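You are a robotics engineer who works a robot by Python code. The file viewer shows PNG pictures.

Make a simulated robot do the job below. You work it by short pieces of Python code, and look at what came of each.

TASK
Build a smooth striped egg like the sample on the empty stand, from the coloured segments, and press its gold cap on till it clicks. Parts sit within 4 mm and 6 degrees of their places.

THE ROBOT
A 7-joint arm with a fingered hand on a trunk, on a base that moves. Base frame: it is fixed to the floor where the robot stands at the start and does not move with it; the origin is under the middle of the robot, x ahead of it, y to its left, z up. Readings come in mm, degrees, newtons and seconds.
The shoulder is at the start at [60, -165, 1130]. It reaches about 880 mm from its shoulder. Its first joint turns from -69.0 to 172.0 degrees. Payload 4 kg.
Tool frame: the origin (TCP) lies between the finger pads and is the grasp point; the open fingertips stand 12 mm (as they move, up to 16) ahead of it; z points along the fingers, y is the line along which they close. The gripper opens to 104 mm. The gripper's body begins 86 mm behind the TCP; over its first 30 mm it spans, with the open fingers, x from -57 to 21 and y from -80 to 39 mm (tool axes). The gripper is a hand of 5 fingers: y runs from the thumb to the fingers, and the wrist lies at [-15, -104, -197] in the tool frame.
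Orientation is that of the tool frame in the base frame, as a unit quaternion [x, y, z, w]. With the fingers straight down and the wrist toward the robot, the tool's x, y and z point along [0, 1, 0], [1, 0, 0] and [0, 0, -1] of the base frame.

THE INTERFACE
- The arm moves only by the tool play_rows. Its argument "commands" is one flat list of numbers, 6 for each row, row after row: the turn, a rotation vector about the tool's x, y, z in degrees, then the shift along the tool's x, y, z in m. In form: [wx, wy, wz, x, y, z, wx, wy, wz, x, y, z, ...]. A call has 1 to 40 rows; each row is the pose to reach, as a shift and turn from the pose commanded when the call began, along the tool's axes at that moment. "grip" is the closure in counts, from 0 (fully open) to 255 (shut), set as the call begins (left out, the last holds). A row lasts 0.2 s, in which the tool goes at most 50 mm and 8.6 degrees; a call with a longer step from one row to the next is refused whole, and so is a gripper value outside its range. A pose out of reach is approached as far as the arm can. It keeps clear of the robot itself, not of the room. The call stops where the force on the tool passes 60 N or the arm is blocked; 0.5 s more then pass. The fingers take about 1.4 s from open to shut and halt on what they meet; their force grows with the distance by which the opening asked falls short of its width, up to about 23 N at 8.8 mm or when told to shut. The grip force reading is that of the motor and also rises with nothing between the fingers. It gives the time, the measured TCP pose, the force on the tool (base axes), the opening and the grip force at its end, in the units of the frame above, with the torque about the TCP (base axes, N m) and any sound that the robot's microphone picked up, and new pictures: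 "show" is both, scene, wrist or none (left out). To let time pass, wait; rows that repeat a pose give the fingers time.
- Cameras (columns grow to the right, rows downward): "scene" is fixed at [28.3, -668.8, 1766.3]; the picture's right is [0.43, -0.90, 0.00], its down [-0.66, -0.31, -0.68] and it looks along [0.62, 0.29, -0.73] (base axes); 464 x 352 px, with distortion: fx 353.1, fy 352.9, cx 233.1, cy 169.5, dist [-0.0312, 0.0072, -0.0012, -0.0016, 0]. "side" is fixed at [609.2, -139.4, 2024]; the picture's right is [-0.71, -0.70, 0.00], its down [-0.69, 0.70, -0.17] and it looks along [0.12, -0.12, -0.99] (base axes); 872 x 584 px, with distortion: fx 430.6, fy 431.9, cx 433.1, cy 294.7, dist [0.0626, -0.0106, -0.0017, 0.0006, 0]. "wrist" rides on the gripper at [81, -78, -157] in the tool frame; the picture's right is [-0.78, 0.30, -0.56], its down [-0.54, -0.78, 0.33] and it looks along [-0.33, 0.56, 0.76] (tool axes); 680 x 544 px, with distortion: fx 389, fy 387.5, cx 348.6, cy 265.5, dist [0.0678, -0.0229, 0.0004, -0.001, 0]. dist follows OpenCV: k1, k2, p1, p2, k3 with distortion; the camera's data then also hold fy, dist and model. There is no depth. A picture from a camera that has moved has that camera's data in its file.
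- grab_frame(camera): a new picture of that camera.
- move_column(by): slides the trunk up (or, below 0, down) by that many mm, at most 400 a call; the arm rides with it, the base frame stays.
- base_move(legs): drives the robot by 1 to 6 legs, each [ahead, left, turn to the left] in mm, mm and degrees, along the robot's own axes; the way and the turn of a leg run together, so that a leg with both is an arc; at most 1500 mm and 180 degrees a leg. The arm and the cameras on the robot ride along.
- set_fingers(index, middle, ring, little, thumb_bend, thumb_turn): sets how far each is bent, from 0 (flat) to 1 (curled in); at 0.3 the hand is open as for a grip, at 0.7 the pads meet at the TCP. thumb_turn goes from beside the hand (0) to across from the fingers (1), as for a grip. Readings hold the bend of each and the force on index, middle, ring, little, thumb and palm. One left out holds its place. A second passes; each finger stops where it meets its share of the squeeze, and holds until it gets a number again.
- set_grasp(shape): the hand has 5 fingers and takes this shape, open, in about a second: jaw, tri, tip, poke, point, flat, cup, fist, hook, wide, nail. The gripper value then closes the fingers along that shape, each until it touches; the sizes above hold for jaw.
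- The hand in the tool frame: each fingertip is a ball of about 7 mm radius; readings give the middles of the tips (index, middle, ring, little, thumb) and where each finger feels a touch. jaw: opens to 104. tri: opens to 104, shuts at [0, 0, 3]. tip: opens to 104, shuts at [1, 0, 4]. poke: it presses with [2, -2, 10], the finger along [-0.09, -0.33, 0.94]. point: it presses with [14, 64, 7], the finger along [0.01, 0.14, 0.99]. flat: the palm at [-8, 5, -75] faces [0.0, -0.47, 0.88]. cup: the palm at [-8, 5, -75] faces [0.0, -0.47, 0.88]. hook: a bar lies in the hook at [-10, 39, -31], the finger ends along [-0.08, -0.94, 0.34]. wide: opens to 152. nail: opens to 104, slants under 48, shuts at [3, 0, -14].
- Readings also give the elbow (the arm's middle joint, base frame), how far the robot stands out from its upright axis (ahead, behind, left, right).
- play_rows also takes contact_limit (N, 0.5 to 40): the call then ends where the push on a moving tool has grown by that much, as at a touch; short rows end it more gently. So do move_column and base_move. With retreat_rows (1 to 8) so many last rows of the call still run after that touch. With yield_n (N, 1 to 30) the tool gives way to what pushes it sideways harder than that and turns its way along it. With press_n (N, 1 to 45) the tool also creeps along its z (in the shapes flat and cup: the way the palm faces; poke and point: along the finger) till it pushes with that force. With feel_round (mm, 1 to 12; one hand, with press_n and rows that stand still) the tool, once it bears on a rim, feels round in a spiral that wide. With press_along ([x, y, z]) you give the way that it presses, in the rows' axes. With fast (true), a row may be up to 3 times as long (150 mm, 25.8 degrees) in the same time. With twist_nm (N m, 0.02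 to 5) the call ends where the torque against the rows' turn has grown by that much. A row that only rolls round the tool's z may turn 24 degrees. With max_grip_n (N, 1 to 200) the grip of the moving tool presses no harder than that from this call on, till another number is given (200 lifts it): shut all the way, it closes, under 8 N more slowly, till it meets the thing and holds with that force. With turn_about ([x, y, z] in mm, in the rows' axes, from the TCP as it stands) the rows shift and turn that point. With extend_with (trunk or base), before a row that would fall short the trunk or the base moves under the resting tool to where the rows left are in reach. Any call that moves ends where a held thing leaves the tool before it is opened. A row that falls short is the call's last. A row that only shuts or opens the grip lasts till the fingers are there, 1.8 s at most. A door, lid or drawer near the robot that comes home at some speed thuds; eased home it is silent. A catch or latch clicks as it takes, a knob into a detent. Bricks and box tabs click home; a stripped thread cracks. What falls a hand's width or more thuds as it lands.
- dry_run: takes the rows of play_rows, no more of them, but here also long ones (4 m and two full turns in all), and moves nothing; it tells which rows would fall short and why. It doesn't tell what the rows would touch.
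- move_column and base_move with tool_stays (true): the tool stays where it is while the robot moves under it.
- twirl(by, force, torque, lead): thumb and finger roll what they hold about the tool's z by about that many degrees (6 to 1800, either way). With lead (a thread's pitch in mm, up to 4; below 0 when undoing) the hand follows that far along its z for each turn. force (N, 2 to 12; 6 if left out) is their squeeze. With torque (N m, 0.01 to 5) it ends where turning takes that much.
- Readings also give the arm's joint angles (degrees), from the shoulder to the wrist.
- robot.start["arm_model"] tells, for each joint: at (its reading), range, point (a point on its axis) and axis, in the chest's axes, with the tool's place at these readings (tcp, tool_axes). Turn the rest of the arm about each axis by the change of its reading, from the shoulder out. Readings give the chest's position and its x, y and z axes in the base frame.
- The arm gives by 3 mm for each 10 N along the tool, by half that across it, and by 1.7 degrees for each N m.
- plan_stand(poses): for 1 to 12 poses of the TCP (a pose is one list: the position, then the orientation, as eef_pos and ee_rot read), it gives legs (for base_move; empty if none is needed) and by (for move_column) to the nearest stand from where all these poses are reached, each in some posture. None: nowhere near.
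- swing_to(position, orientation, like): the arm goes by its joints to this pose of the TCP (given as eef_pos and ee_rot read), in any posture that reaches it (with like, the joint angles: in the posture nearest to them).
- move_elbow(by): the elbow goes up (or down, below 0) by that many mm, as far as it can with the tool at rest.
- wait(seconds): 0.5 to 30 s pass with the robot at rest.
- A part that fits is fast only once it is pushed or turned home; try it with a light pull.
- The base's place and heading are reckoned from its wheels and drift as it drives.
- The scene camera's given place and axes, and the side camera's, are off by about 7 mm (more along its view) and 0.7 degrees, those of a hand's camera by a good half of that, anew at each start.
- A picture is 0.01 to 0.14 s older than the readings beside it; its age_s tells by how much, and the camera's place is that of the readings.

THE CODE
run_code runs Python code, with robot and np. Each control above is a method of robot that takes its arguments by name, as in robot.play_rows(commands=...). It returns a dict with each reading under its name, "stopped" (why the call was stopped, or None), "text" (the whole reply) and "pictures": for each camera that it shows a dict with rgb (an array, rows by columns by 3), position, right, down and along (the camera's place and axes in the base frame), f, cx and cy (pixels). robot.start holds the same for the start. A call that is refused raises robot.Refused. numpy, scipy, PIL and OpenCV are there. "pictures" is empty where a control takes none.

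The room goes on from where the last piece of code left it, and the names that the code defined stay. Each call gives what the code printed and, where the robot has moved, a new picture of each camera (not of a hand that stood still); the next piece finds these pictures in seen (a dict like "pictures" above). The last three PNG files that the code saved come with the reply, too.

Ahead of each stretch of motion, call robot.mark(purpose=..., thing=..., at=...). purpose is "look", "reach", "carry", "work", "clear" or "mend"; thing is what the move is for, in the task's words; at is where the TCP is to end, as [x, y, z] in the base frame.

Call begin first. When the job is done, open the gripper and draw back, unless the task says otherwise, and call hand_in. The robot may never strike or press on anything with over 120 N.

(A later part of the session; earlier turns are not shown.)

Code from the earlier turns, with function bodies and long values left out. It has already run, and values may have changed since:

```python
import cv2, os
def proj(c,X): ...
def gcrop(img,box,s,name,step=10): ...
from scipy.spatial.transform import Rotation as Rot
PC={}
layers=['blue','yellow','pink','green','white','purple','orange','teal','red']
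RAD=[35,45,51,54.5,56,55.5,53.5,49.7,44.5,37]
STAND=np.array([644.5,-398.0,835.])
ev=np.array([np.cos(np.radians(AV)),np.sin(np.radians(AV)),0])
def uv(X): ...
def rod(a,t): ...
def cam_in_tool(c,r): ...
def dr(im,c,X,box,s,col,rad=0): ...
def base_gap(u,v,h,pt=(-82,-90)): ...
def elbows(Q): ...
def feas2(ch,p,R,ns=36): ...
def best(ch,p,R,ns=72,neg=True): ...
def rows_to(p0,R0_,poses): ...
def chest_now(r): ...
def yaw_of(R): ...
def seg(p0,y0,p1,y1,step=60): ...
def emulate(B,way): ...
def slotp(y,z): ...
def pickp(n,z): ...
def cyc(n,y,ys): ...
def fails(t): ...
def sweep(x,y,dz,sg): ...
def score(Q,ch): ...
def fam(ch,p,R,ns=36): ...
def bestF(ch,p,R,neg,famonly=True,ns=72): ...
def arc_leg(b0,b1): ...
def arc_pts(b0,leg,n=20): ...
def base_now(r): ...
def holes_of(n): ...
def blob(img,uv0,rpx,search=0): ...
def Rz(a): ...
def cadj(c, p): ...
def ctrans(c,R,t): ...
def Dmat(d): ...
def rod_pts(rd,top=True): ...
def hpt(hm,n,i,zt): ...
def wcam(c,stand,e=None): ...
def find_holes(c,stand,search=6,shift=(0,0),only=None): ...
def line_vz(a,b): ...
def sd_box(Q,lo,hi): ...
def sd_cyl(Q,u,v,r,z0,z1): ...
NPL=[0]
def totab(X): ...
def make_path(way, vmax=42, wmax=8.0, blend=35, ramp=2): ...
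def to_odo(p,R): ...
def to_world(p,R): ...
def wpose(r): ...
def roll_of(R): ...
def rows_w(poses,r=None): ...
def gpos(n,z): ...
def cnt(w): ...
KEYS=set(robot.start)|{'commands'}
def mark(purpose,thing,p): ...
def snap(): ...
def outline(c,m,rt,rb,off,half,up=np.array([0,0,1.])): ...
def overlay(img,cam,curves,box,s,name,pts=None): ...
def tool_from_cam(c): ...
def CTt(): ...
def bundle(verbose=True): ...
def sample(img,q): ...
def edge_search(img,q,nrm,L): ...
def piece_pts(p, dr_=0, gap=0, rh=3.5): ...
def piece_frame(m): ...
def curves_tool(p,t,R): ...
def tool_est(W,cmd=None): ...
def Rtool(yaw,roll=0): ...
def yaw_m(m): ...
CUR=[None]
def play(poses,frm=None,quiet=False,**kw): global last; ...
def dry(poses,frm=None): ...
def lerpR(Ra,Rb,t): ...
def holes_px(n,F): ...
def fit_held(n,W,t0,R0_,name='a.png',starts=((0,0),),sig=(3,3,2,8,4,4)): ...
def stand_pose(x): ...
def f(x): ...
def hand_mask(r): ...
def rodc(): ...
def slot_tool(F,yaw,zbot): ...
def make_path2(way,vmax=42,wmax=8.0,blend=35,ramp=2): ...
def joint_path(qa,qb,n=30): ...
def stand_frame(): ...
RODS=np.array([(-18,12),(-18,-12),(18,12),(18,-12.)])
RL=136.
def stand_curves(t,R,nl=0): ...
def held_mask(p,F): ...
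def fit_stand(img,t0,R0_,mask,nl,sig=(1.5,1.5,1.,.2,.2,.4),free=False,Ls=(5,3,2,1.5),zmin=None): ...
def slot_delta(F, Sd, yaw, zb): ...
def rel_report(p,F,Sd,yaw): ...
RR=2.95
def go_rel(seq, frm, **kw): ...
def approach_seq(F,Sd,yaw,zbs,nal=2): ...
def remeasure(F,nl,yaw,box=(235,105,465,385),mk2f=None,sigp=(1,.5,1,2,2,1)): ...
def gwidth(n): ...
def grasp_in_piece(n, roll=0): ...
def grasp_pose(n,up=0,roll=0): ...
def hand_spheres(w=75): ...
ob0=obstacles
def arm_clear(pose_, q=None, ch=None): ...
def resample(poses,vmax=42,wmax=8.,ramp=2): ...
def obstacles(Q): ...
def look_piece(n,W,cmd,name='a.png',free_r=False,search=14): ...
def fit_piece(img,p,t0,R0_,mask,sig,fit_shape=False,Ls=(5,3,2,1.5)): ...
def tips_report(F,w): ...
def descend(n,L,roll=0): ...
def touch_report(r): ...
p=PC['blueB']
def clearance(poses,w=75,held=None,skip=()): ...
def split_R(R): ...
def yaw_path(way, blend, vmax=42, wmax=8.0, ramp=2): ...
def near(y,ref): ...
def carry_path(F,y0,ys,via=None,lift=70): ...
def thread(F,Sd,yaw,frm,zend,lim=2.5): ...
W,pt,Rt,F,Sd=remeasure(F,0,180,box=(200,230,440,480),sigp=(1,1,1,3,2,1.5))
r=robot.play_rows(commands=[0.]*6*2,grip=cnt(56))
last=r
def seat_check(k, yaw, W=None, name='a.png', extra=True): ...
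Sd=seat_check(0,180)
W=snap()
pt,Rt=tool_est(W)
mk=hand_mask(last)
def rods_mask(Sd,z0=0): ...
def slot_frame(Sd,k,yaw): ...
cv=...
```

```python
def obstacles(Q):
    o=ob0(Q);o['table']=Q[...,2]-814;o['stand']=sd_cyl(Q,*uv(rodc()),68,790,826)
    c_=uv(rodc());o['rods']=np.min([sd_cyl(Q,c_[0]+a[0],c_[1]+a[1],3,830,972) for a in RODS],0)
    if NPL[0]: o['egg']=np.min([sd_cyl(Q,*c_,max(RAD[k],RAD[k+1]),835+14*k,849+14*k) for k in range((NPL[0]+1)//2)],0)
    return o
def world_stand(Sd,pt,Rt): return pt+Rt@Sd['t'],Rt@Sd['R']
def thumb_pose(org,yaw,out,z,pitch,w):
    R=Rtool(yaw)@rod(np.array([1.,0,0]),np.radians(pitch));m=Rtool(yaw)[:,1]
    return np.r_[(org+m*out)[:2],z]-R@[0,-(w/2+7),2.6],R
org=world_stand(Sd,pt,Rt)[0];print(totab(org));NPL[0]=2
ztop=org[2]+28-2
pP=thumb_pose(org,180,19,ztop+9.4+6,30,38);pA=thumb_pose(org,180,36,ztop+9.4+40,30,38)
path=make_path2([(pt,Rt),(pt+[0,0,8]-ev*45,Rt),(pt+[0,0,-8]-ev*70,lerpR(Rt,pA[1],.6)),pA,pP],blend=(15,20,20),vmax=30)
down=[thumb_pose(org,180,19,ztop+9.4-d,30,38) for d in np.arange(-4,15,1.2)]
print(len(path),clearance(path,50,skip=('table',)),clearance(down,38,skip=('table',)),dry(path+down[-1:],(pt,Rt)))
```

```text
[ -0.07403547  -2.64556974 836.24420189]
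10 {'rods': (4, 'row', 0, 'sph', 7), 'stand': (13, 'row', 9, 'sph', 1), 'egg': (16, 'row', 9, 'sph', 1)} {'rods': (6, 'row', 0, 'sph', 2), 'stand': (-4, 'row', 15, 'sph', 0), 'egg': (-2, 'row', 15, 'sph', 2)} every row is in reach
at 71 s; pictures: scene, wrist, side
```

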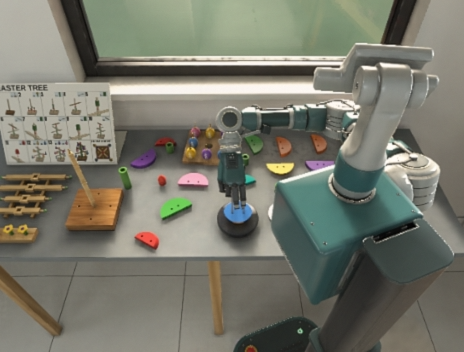

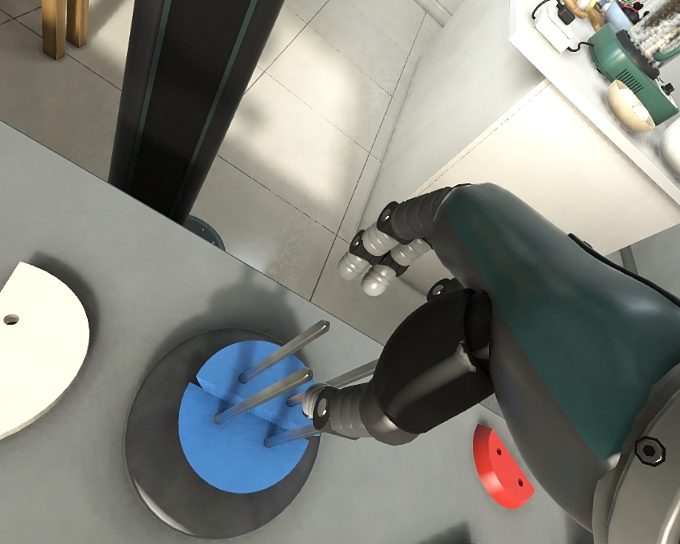

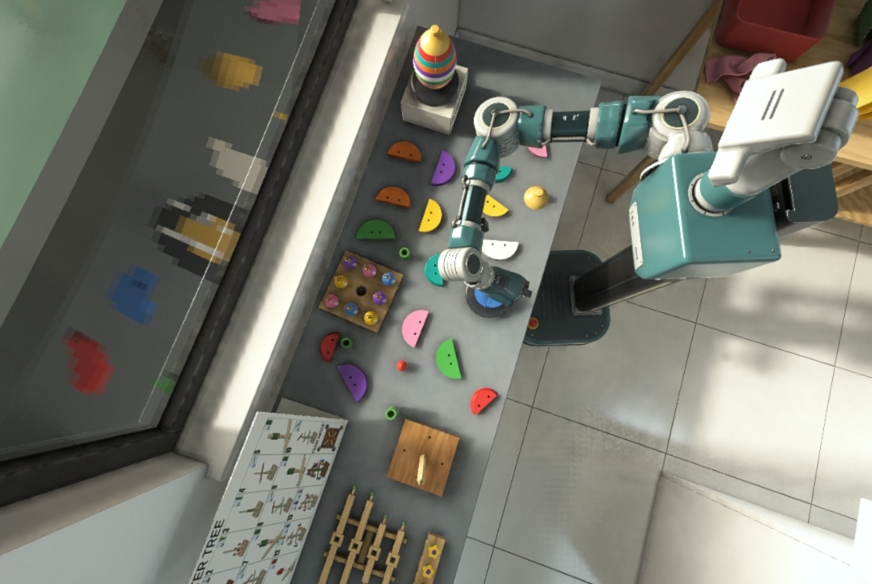

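```python
mark('work','blue segment',down[6][0])
r=play(path,frm=(pt,Rt),grip=cnt(38))
down=[thumb_pose(org,180,19,ztop+9.4-d,30,38) for d in np.r_[-4,-2,np.arange(-1,7,.8)]]
r=play(down,contact_limit=9);touch_report(r)
W=snap();gcrop(W['rgb'],(200,250,440,500),4,'a.png',20)
```

```text
t 73.9 stop None tcp [ -2.  -45.2 867.4] yaw 179.9 err [-0.6  1.8  0.5] F [-0.2, 0.6, -0.1] w 38.7 ff [0.0, 0.0, 0.1, 0.0, 0.0, 0.0] q [  76    9 -102  110   77  -78  -57] {}
t 76.7 stop None tcp [ -1.4 -45.  857.4] yaw 179.7 err [-0.1  1.4  2.7] F [-1.7, -0.8, 5.2] w 39.4 ff [0.0, 0.1, 0.0, 0.1, 5.8, 0.0] q [  75    9 -103  109   76  -77  -58] {'touch': [None, None, None, None, [-0.8, -30.4, 11.6]]}
 touch 4 [-0.8, -30.4, 11.6] dist 9.3 down 41.0;
at 77 s; pictures: scene, wrist, side, a.png
```

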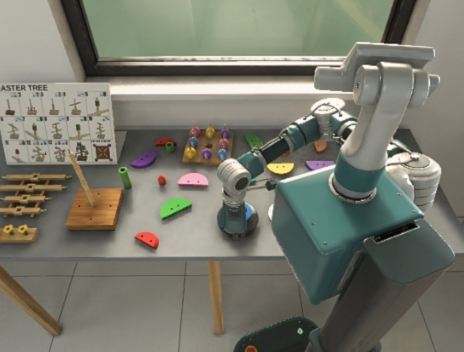

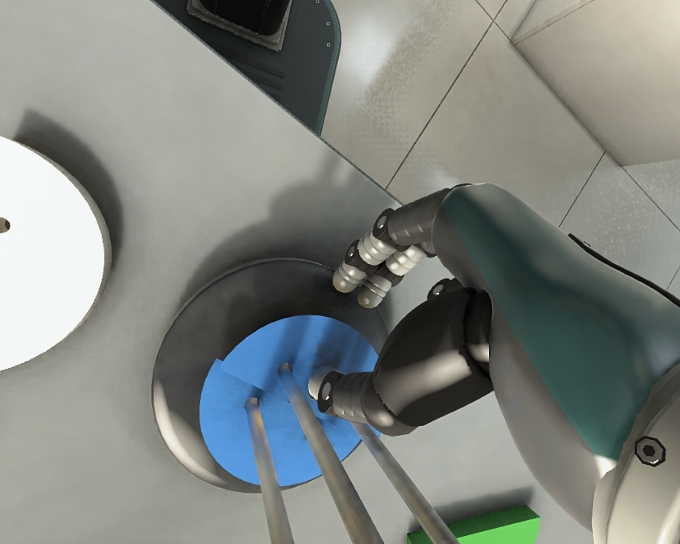

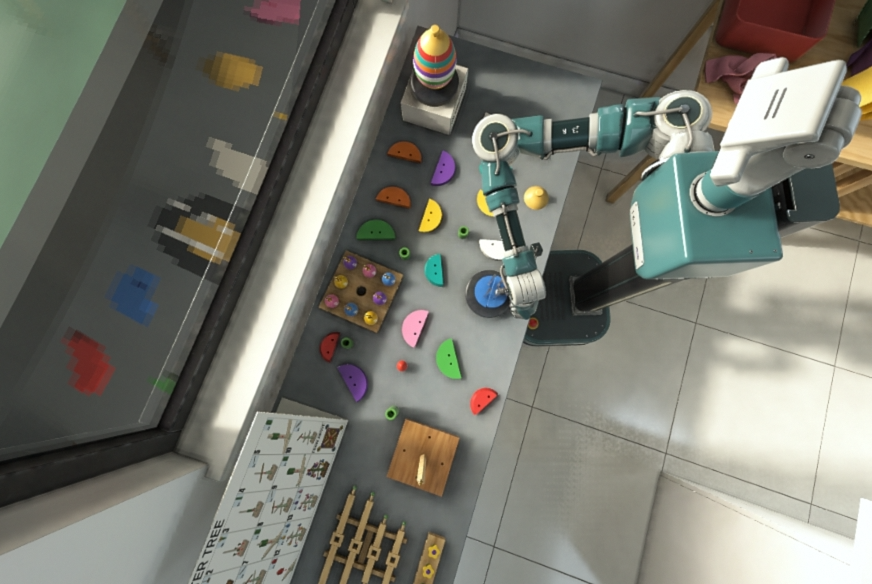

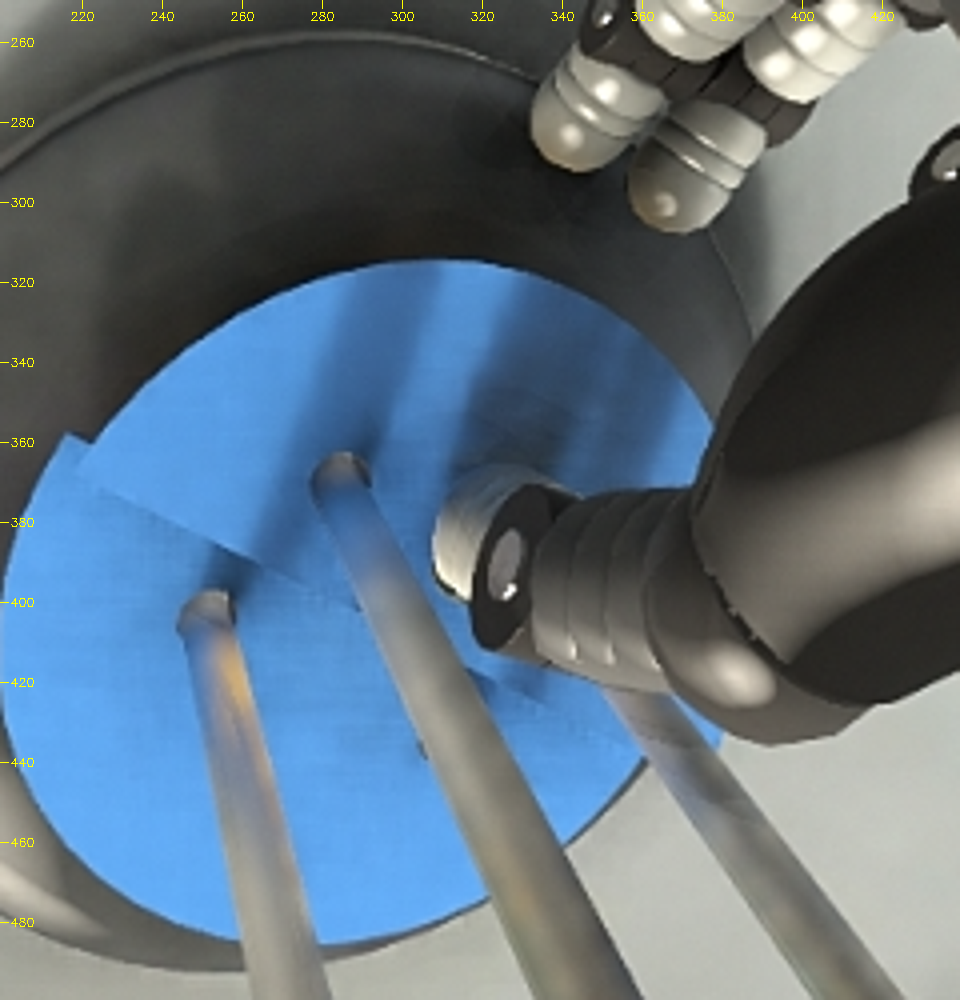

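```python
down=[thumb_pose(org,180,19,ztop+9.4-d,30,38) for d in np.arange(7.2,11.5,.7)]
r=play(down,contact_limit=8);touch_report(r)
W=snap();gcrop(W['rgb'],(190,290,400,500),4,'a.png',20)
```

```text
t 78.5 stop stopped in row 7: the force on the tool changed by as much as was asked; the commanded pose now lies on the row's line, as far along as the tool got tcp [ -0.6 -43.8 857.3] yaw 179.6 err [1.3 1.3 7.8] F [0.3, 0.3, 5.2] w 39.2 ff [0.0, 0.0, 0.0, 0.1, 5.3, 0.0] q [  75    9 -104  110   75  -77  -57] {'touch': [None, None, None, None, [-0.1, -28.1, 10.6]], 'stopped in row 7': "the force on the tool changed by as much as was asked; the commanded pose now lies on the row's line, as far along as the tool got"}
 touch 4 [-0.1, -28.1, 10.6] dist 7.1 down 41.0;
at 78 s; pictures: scene, wrist, side, a.png
```

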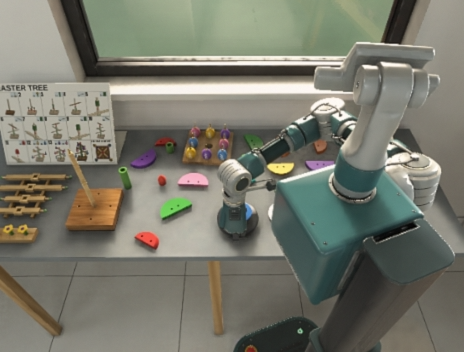

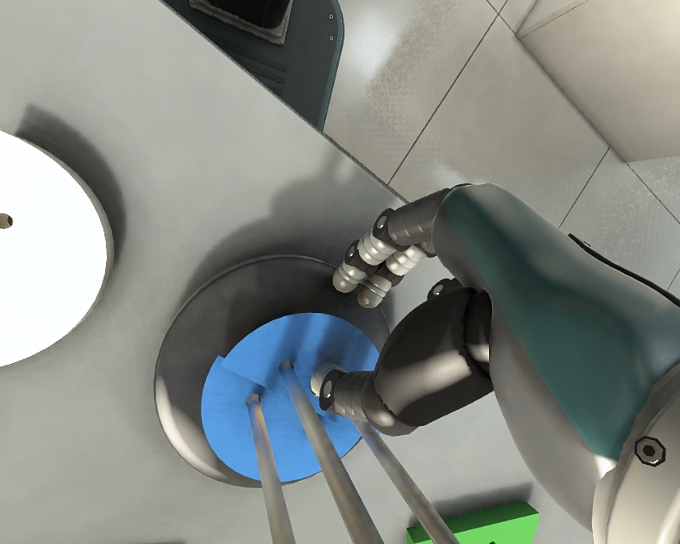

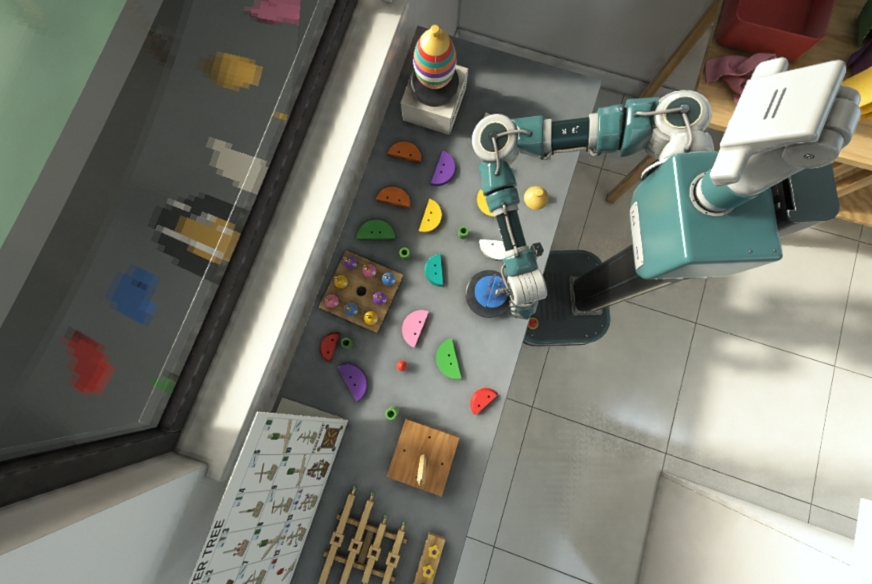

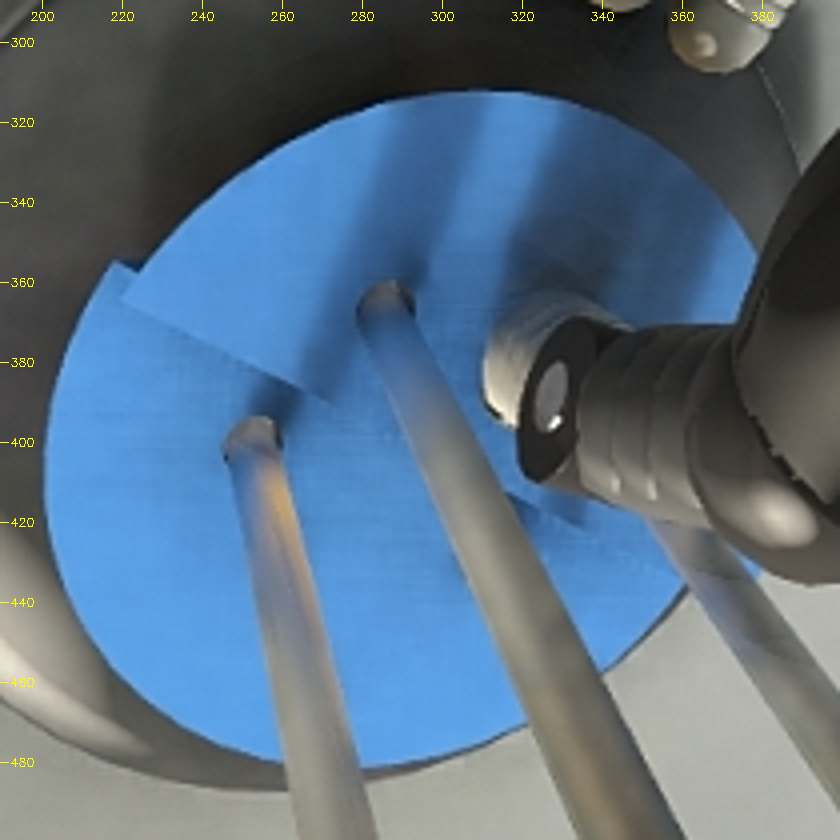

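```python
pt,Rt=tool_est(W);ts,Rs_=stand_frame();Sd=fit_stand(W['rgb'],Rt.T@(ts-pt),Rt.T@Rs_,hand_mask(last),1);org=world_stand(Sd,pt,Rt)[0];print(Sd['x'].round(2),Sd['n'],Sd['nin'],totab(org))
def finger_pose(org,yaw,out,z,pitch,w):
    R=Rtool(yaw)@rod(np.array([1.,0,0]),np.radians(pitch));m=Rtool(yaw)[:,1]
    return np.r_[(org+m*out)[:2],org[2]+z]-R@[0,(w/2+7),3.6],R
now=pt+Rt@[0,26.5,3.6]-org;print(uv(now+STAND),now[2])
way=[(59,2),(57,7),(53,10.5),(49,12),(46.5,13),(45.8,14.5),(45.6,16),(45.6,17.5),(45.6,19),(45.6,20.3)]
poses=[finger_pose(org,180,o,z,31,39) for o,z in way];print(clearance(poses,39,skip=('table','egg')))
mark('mend','blue segment',poses[-1][0])
r=play(poses,frm=(pt,Rt),contact_limit=7.5);touch_report(r)
W=snap();gcrop(W['rgb'],(190,250,420,500),4,'a.png',20)
```

```text
[ 1.23  0.62  0.67  0.1   0.   -0.26  0.    0.01] (44, 155) 188 [ -0.29775322  -1.7962468  836.26915401]
[ -0.19413014 -63.43901465] 5.058100052533973
{'rods': (1, 'row', 6, 'sph', 8), 'stand': (4, 'row', 0, 'sph', 0)}
t 79.5 stop stopped in row 2: the force on the tool changed by as much as was asked; the commanded pose now lies on the row's line, as far along as the tool got tcp [ -2.4 -43.3 858.9] yaw 179.9 err [-15.9  -5.6 -14.4] F [-0.7, -1.0, 3.2] w 35.9 ff [0.0, 0.0, 0.0, 0.0, 3.2, 0.2] q [  75    9 -103  109   76  -77  -58] {'touch': [None, None, None, None, [-0.5, -24.9, 10.6]], 'stopped in row 2': "the force on the tool changed by as much as was asked; the commanded pose now lies on the row's line, as far along as the tool got"}
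 touch 4 [-0.5, -24.9, 10.6] dist 7.7 down 57.0;
at 79 s; pictures: scene, wrist, side, a.png
```

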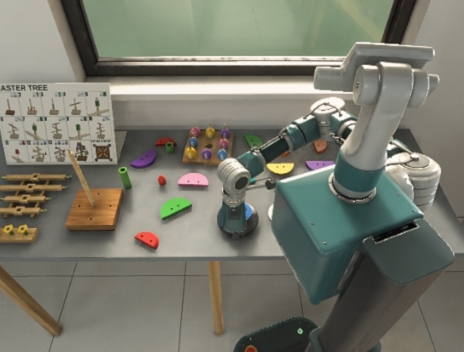

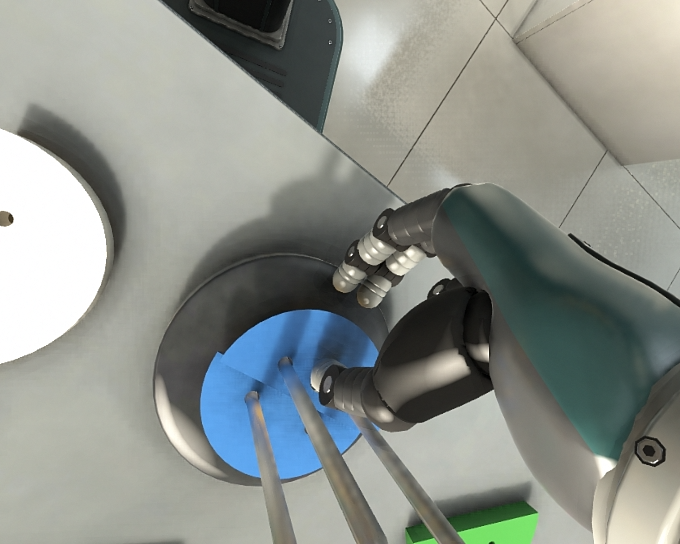

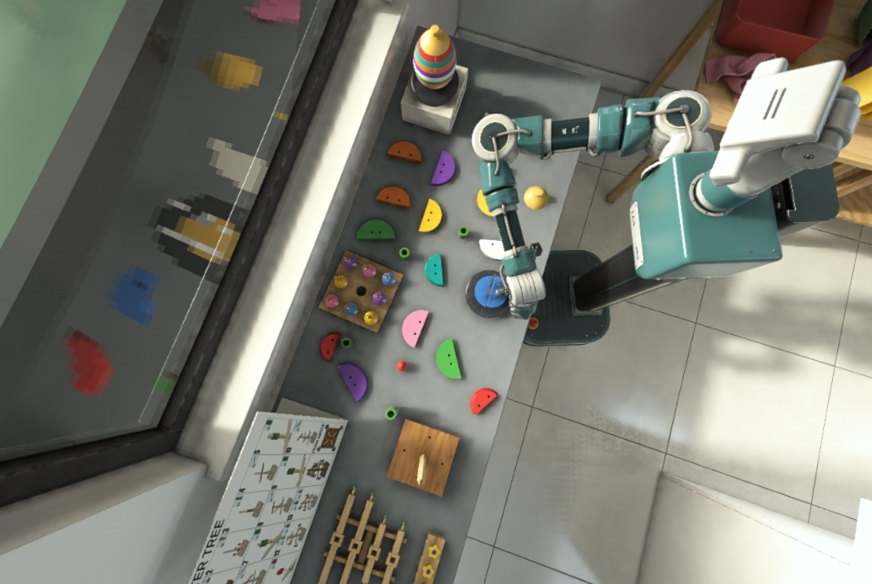

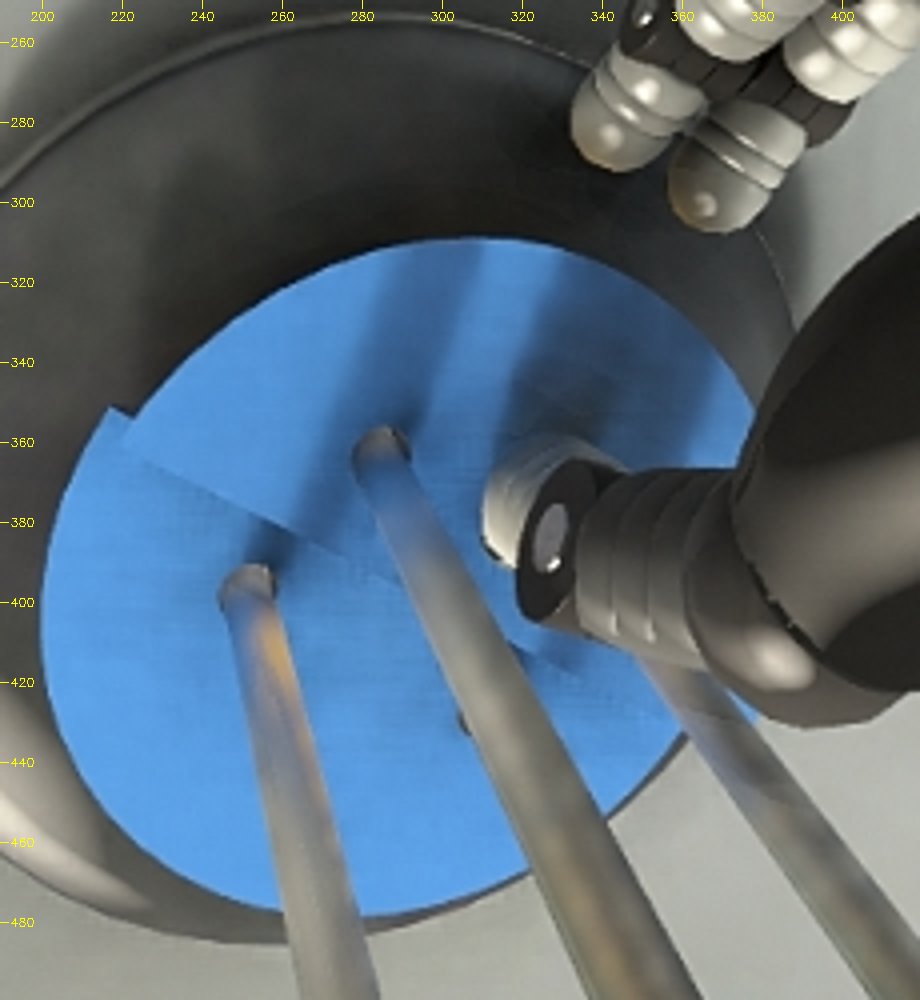

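```python
pt,Rt=tool_est(W);Sd=fit_stand(W['rgb'],Rt.T@(ts-pt),Rt.T@Rs_,hand_mask(last),1);org=world_stand(Sd,pt,Rt)[0];print(Sd['x'].round(2),totab(org))
now=pt+Rt@[0,26.5,3.6]-org;print(uv(now+STAND),now[2])
way=[(62,8),(61,11),(57,13),(52.5,13),(48.5,13),(46.8,13.7),(46,15),(45.7,16.5),(45.7,18),(45.7,19.3),(45.7,20.5)]
poses=[finger_pose(org,180,o,z,33,39) for o,z in way];print(clearance(poses,39,skip=('table','egg')))
r=play(poses,frm=(pt-[0,0,1],Rt),contact_limit=6);touch_report(r)
W=snap();gcrop(W['rgb'],(190,230,420,480),4,'a.png',20)
```

```text
[ 0.66  0.45  0.63  0.16 -0.03 -0.19  0.    0.01] [ -0.80078271  -1.83925405 836.2348089 ]
[ -0.89916018 -62.80830385] 6.763589245555295
{'rods': (3, 'row', 7, 'sph', 8), 'stand': (10, 'row', 0, 'sph', 0)}
t 82.0 stop None tcp [ -1.  -26.1 874.3] yaw 180.0 err [1.  0.7 0.1] F [-0.1, 0.0, -0.5] w 37.9 ff [0.1, 0.2, 0.1, 0.0, 0.1, 0.0] q [  77   10 -102  110   76  -79  -58] {}
at 82 s; pictures: scene, wrist, side, a.png
```

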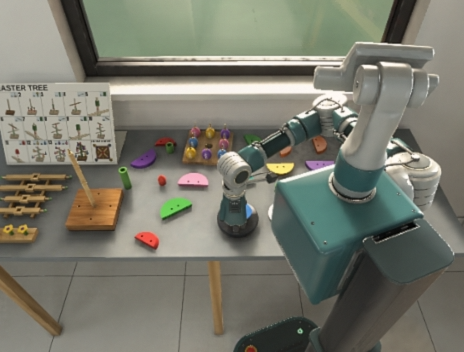

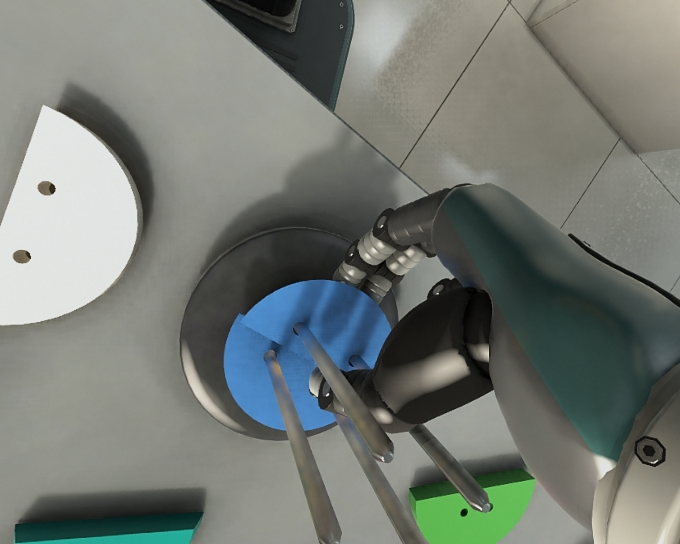

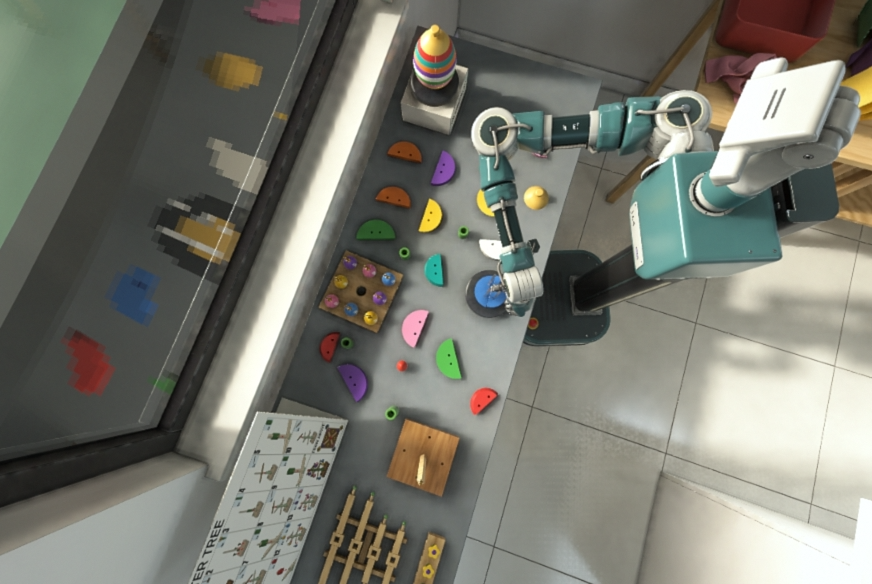

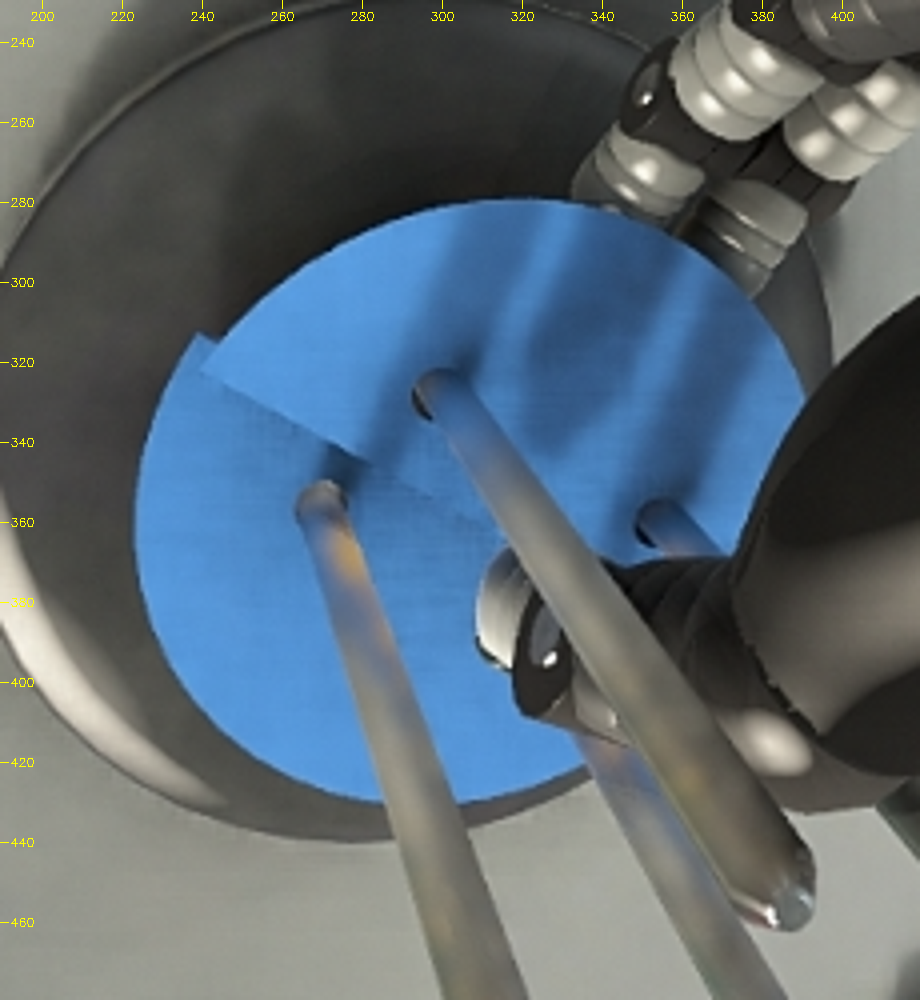

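```python
way=[(45.7,19),(45.7,17),(46,14.5),(47,12),(49,10),(52,8.5),(56,8),(60,8.5)]
r=play([finger_pose(org,180,o,z,33,39) for o,z in way],contact_limit=4);touch_report(r)
def seat_report(k,W=None,name='a.png',yaws=None):
    W=W or snap();pt,Rt=tool_est(W,CUR[0]);mk=hand_mask(last);ts,Rs_=stand_frame();p=PC[layers[k]+'B']
    Sd=fit_stand(W['rgb'],Rt.T@(ts-pt),Rt.T@Rs_,mk,k+1);cv=[]
    for yaw in yaws or((0,180) if k%2==0 else(90,270)):
        tp,Rp=slot_frame(Sd,k,yaw);res=[]
        for dz,ax in[(0,0),(14,5.4)]:
            G=fit_piece(W['rgb'],p,tp-Rp[:,2]*dz,Rp@rod(np.array([1.,0,0]),np.radians(ax)),mk|rods_mask(Sd,14*k+18+dz),(1,1,1,1.5,1,1),Ls=(2.5,2,1.5));res.append(G)
        G=max(res,key=lambda g:g['nin']);cv+=curves_tool(p,G['t'],G['R'])[:1]
        print('slot',yaw,'inliers seated/caught',[g['nin'] for g in res],'top middle',(Rp.T@(G['t']-tp)).round(1),'tilt',np.degrees(Rot.from_matrix(Rp.T@G['R']).as_rotvec()).round(1))
    q=proj(CTt(),tp)[0].astype(int);box=(max(q[0]-120,0),max(q[1]-115,0),min(q[0]+120,680),min(q[1]+115,544))
    if name: overlay(W['rgb'],CTt(),cv,box,2,name)
    return Sd,pt,Rt
Sd,pt,Rt=seat_report(0)
```

```text
t 84.0 stop None tcp [ -0.8 -41.9 861.5] yaw 180.0 err [-0.3 -0.1 -0.7] F [0.1, -0.1, -0.2] w 37.9 ff [0.1, 0.0, 0.1, 0.1, 0.1, 0.1] q [  76    9 -104  110   74  -78  -56] {}

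slot 0 inliers seated/caught [65, 33] top middle [0.  0.2 0.3] tilt [0.1 0.4 0.9]
slot 180 inliers seated/caught [48, 66] top middle [  0.3   0.7 -13.6] tilt [ 5.2 -0.  -0.3]
at 84 s; pictures: scene, wrist, side, a.png
```

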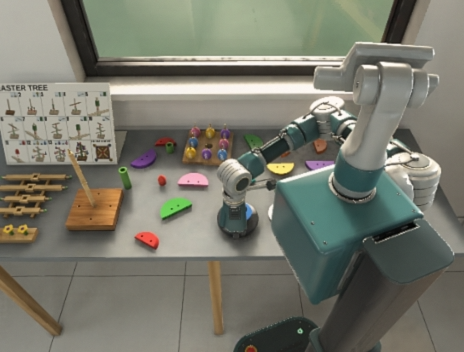

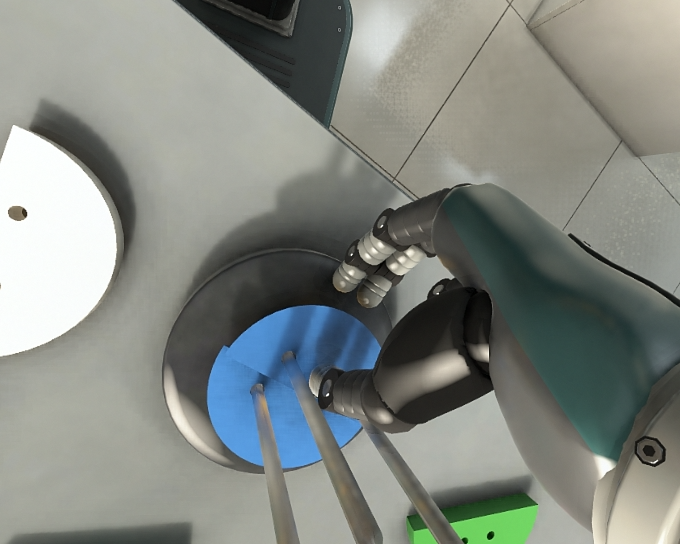

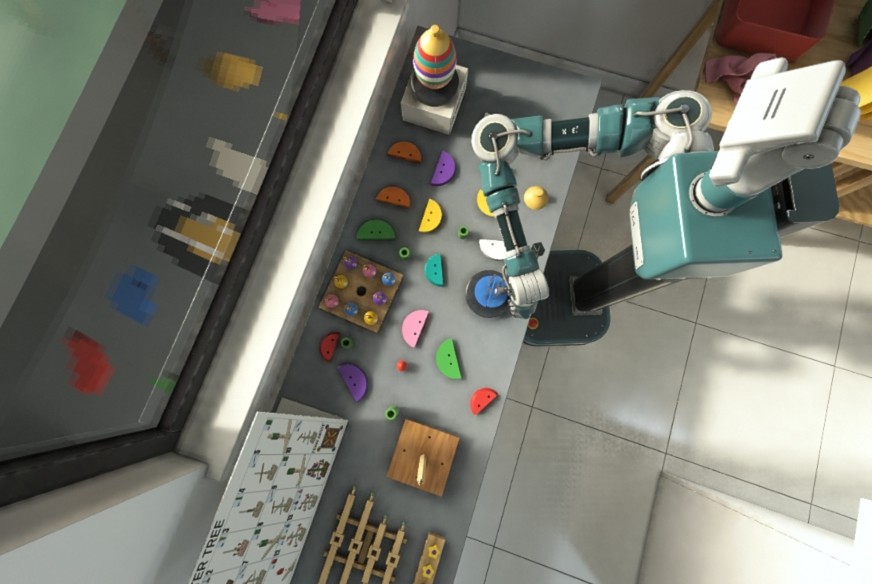

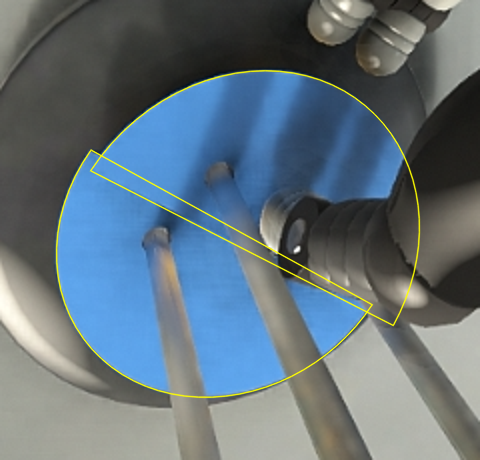

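```python
pt_,Rt_=to_world(*tool_from_cam(W));mk=hand_mask(last)
S2=fit_stand(W['rgb'],Rt_.T@(ts-pt_),Rt_.T@Rs_,mk,1);print(S2['x'].round(2),S2['n'],S2['nin']);cv=[]
for yaw,dz,ax in[(0,0,0),(180,14,0),(180,12,-4)]:
    tp,Rp=slot_frame(S2,0,yaw)
    G=fit_piece(W['rgb'],p,tp-Rp[:,2]*dz,Rp@rod(np.array([1.,0,0]),np.radians(ax)),mk|rods_mask(S2,20+dz),(2,2,3,5,3,2),Ls=(5,4,2.5,2,1.5))
    print(yaw,'top middle',(Rp.T@(G['t']-tp)).round(2),'tilt',np.degrees(Rot.from_matrix(Rp.T@G['R']).as_rotvec()).round(1),'bottom edge',[(Rp.T@(G['t']+G['R']@[s,.2,14]-tp)).round(1) for s in(-34,34)],G['n'],G['nin'],G['sd'][:6].round(2));cv+=curves_tool(p,G['t'],G['R'])[:1]
print([(G['R'].T@(np.array(t)-G['t'])).round(1) for t in last['fingertips'][:2]])
overlay(W['rgb'],CTt(),cv[:2],(215,265,405,440),5,'a.png')
```

```text
[ 1.38  0.08  0.26  0.23 -0.03 -0.19  0.05 -0.01] (34, 174) 191
0 top middle [-0.38 -0.47 -1.27] tilt [ 0.1 -0.2  0.8] bottom edge [array([-34.4,  -0.8,  12.6]), array([33.6,  0.2, 12.9])] 65 62 [0.33 0.3  1.11 0.64 0.32 0.42]
180 top middle [ -0.07  -0.55 -14.19] tilt [-1.6 -0.6 -0.4] bottom edge [array([-34.2,   0.3,  -0.6]), array([33.8, -0.2,  0.2])] 68 67 [0.28 0.29 0.65 0.59 0.71 0.26]
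180 top middle [ -0.04  -0.55 -14.15] tilt [-1.8 -0.5 -0.4] bottom edge [array([-34.2,   0.3,  -0.5]), array([33.8, -0.2,  0.1])] 66 65 [0.28 0.29 0.66 0.59 0.73 0.28]
[array([10.3, 45.6,  8.4]), array([-7.9, 45.5,  8.8])]
at 84 s; pictures: a.png
```

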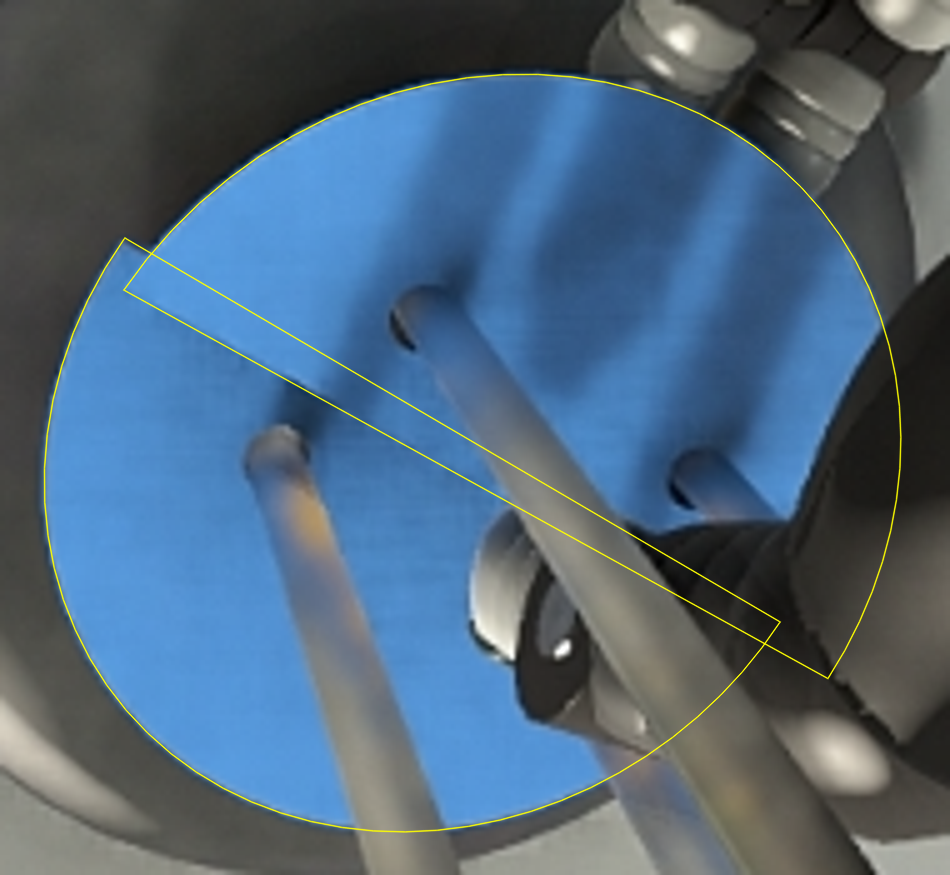

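```python
way=[(55,10),(50,12),(47,14),(45.8,16.5),(45.3,19),(45,21.5),(45,23.3),(45,25)]
r=play([finger_pose(org,180,o,z,33,39) for o,z in way],contact_limit=3);touch_report(r)
W=snap();pt_,Rt_=tool_est(W,CUR[0]);mk=hand_mask(last)
S2=fit_stand(W['rgb'],Rt_.T@(ts-pt_),Rt_.T@Rs_,mk,1);cv=[]
for yaw,dz,ax in[(0,0,0),(180,14,-4),(180,11,-5)]:
    tp,Rp=slot_frame(S2,0,yaw)
    G=fit_piece(W['rgb'],p,tp-Rp[:,2]*dz,Rp@rod(np.array([1.,0,0]),np.radians(ax)),mk|rods_mask(S2,20+dz),(2,2,3,5,3,2),Ls=(5,4,2.5,2,1.5))
    print(yaw,'top middle',(Rp.T@(G['t']-tp)).round(2),'tilt',np.degrees(Rot.from_matrix(Rp.T@G['R']).as_rotvec()).round(1),'bottom edge',[(Rp.T@(G['t']+G['R']@[s,.2,14]-tp)).round(1) for s in(-34,34)],G['n'],G['nin']);cv+=curves_tool(p,G['t'],G['R'])[:1]
overlay(W['rgb'],CTt(),cv[:2],(215,265,405,440),3,'a.png')
```

```text
t 85.9 stop None tcp [ -0.2 -26.5 877.6] yaw 180.0 err [ 0.3 -0.5 -1.1] F [-1.1, -0.4, -2.2] w 38.2 ff [0.8, 1.1, 0.0, 0.0, 0.0, 0.1] q [  77   10 -102  110   77  -79  -58] {'touch': [[8.2, 21.9, 3.8], [-7.4, 22.3, 4.3], None, None, None]}
 touch 0 [8.2, 21.9, 3.8] dist 5.0 down -35.0; touch 1 [-7.4, 22.3, 4.3] dist 5.3 down -30.0;
0 top middle [-0.26 -0.26 -0.86] tilt [ 0.  -0.1  0.8] bottom edge [array([-34.3,  -0.5,  13.1]), array([33.7,  0.4, 13.2])] 62 58
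180 top middle [  0.61  -0.48 -13.62] tilt [-5.8  0.9  0.1] bottom edge [array([-33.2,   1.1,   0.8]), array([34.8,  1.2, -0.2])] 68 68
180 top middle [  0.53  -0.51 -13.42] tilt [-5.8  0.8  0. ] bottom edge [array([-33.3,   1.1,   1. ]), array([34.7,  1.1,  0. ])] 67 67
at 86 s; pictures: scene, wrist, side, a.png
```

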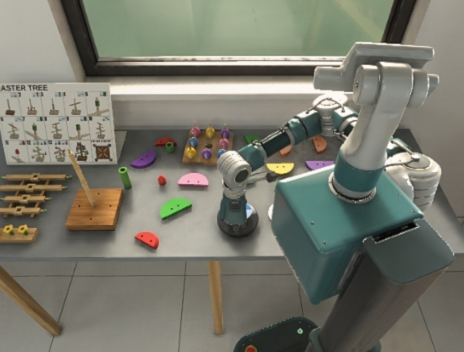

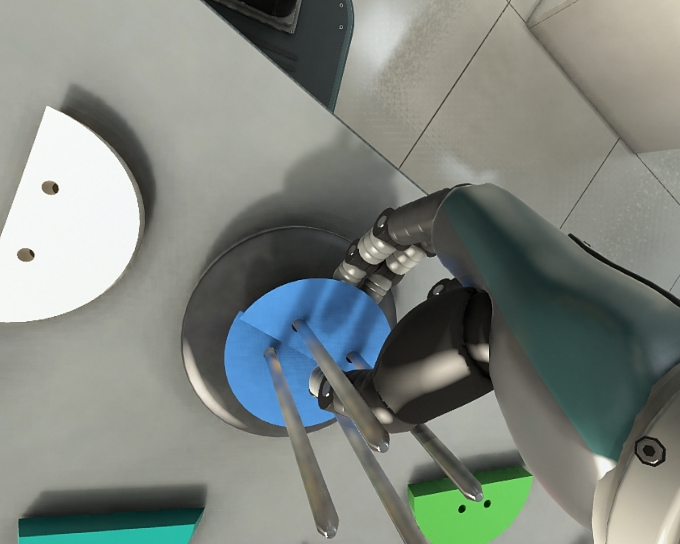

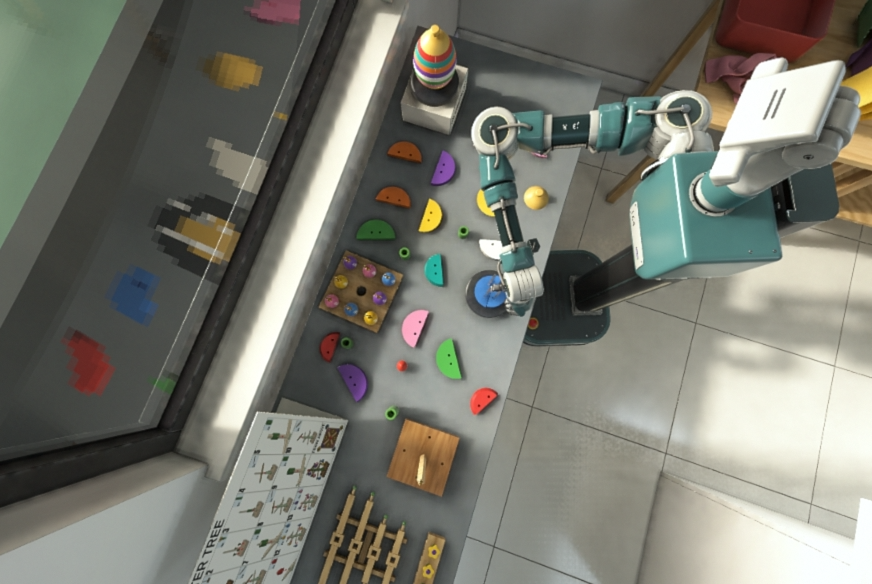

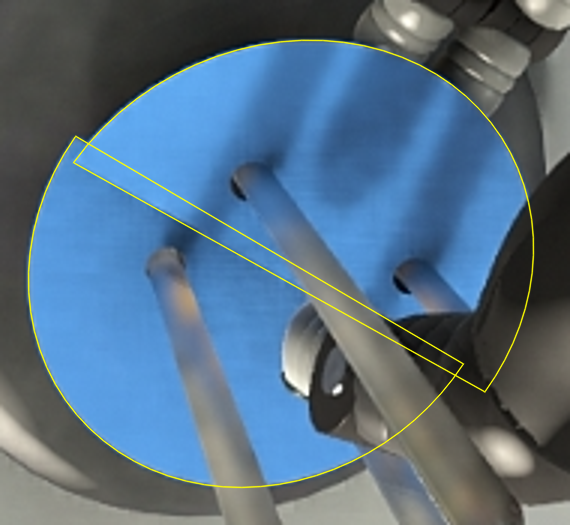

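```python
way=[(45,23.5),(45,21.5),(45,19),(45.2,16.5),(46,13.5),(48,11),(52,9.5),(56,9),(60,9.5)]
r=play([finger_pose(org,180,o,z,33,39) for o,z in way],contact_limit=5);touch_report(r)
Sd,pt,Rt=seat_report(0)
```

```text
t 88.0 stop None tcp [ -1.5 -41.4 862.7] yaw 179.8 err [-0.2  0.7 -0.5] F [-0.4, -0.6, -0.3] w 36.8 ff [0.0, 0.0, 0.0, 0.1, 0.0, 0.0] q [  76    9 -103  110   74  -78  -56] {}

slot 0 inliers seated/caught [80, 15] top middle [-0.3 -0.1 -0.9] tilt [ 0.2 -0.1  0.8]
slot 180 inliers seated/caught [71, 34] top middle [ 0.6  0.2 -1.1] tilt [ 0.6 -0.2 -0.1]
at 88 s; pictures: scene, wrist, side, a.png
```

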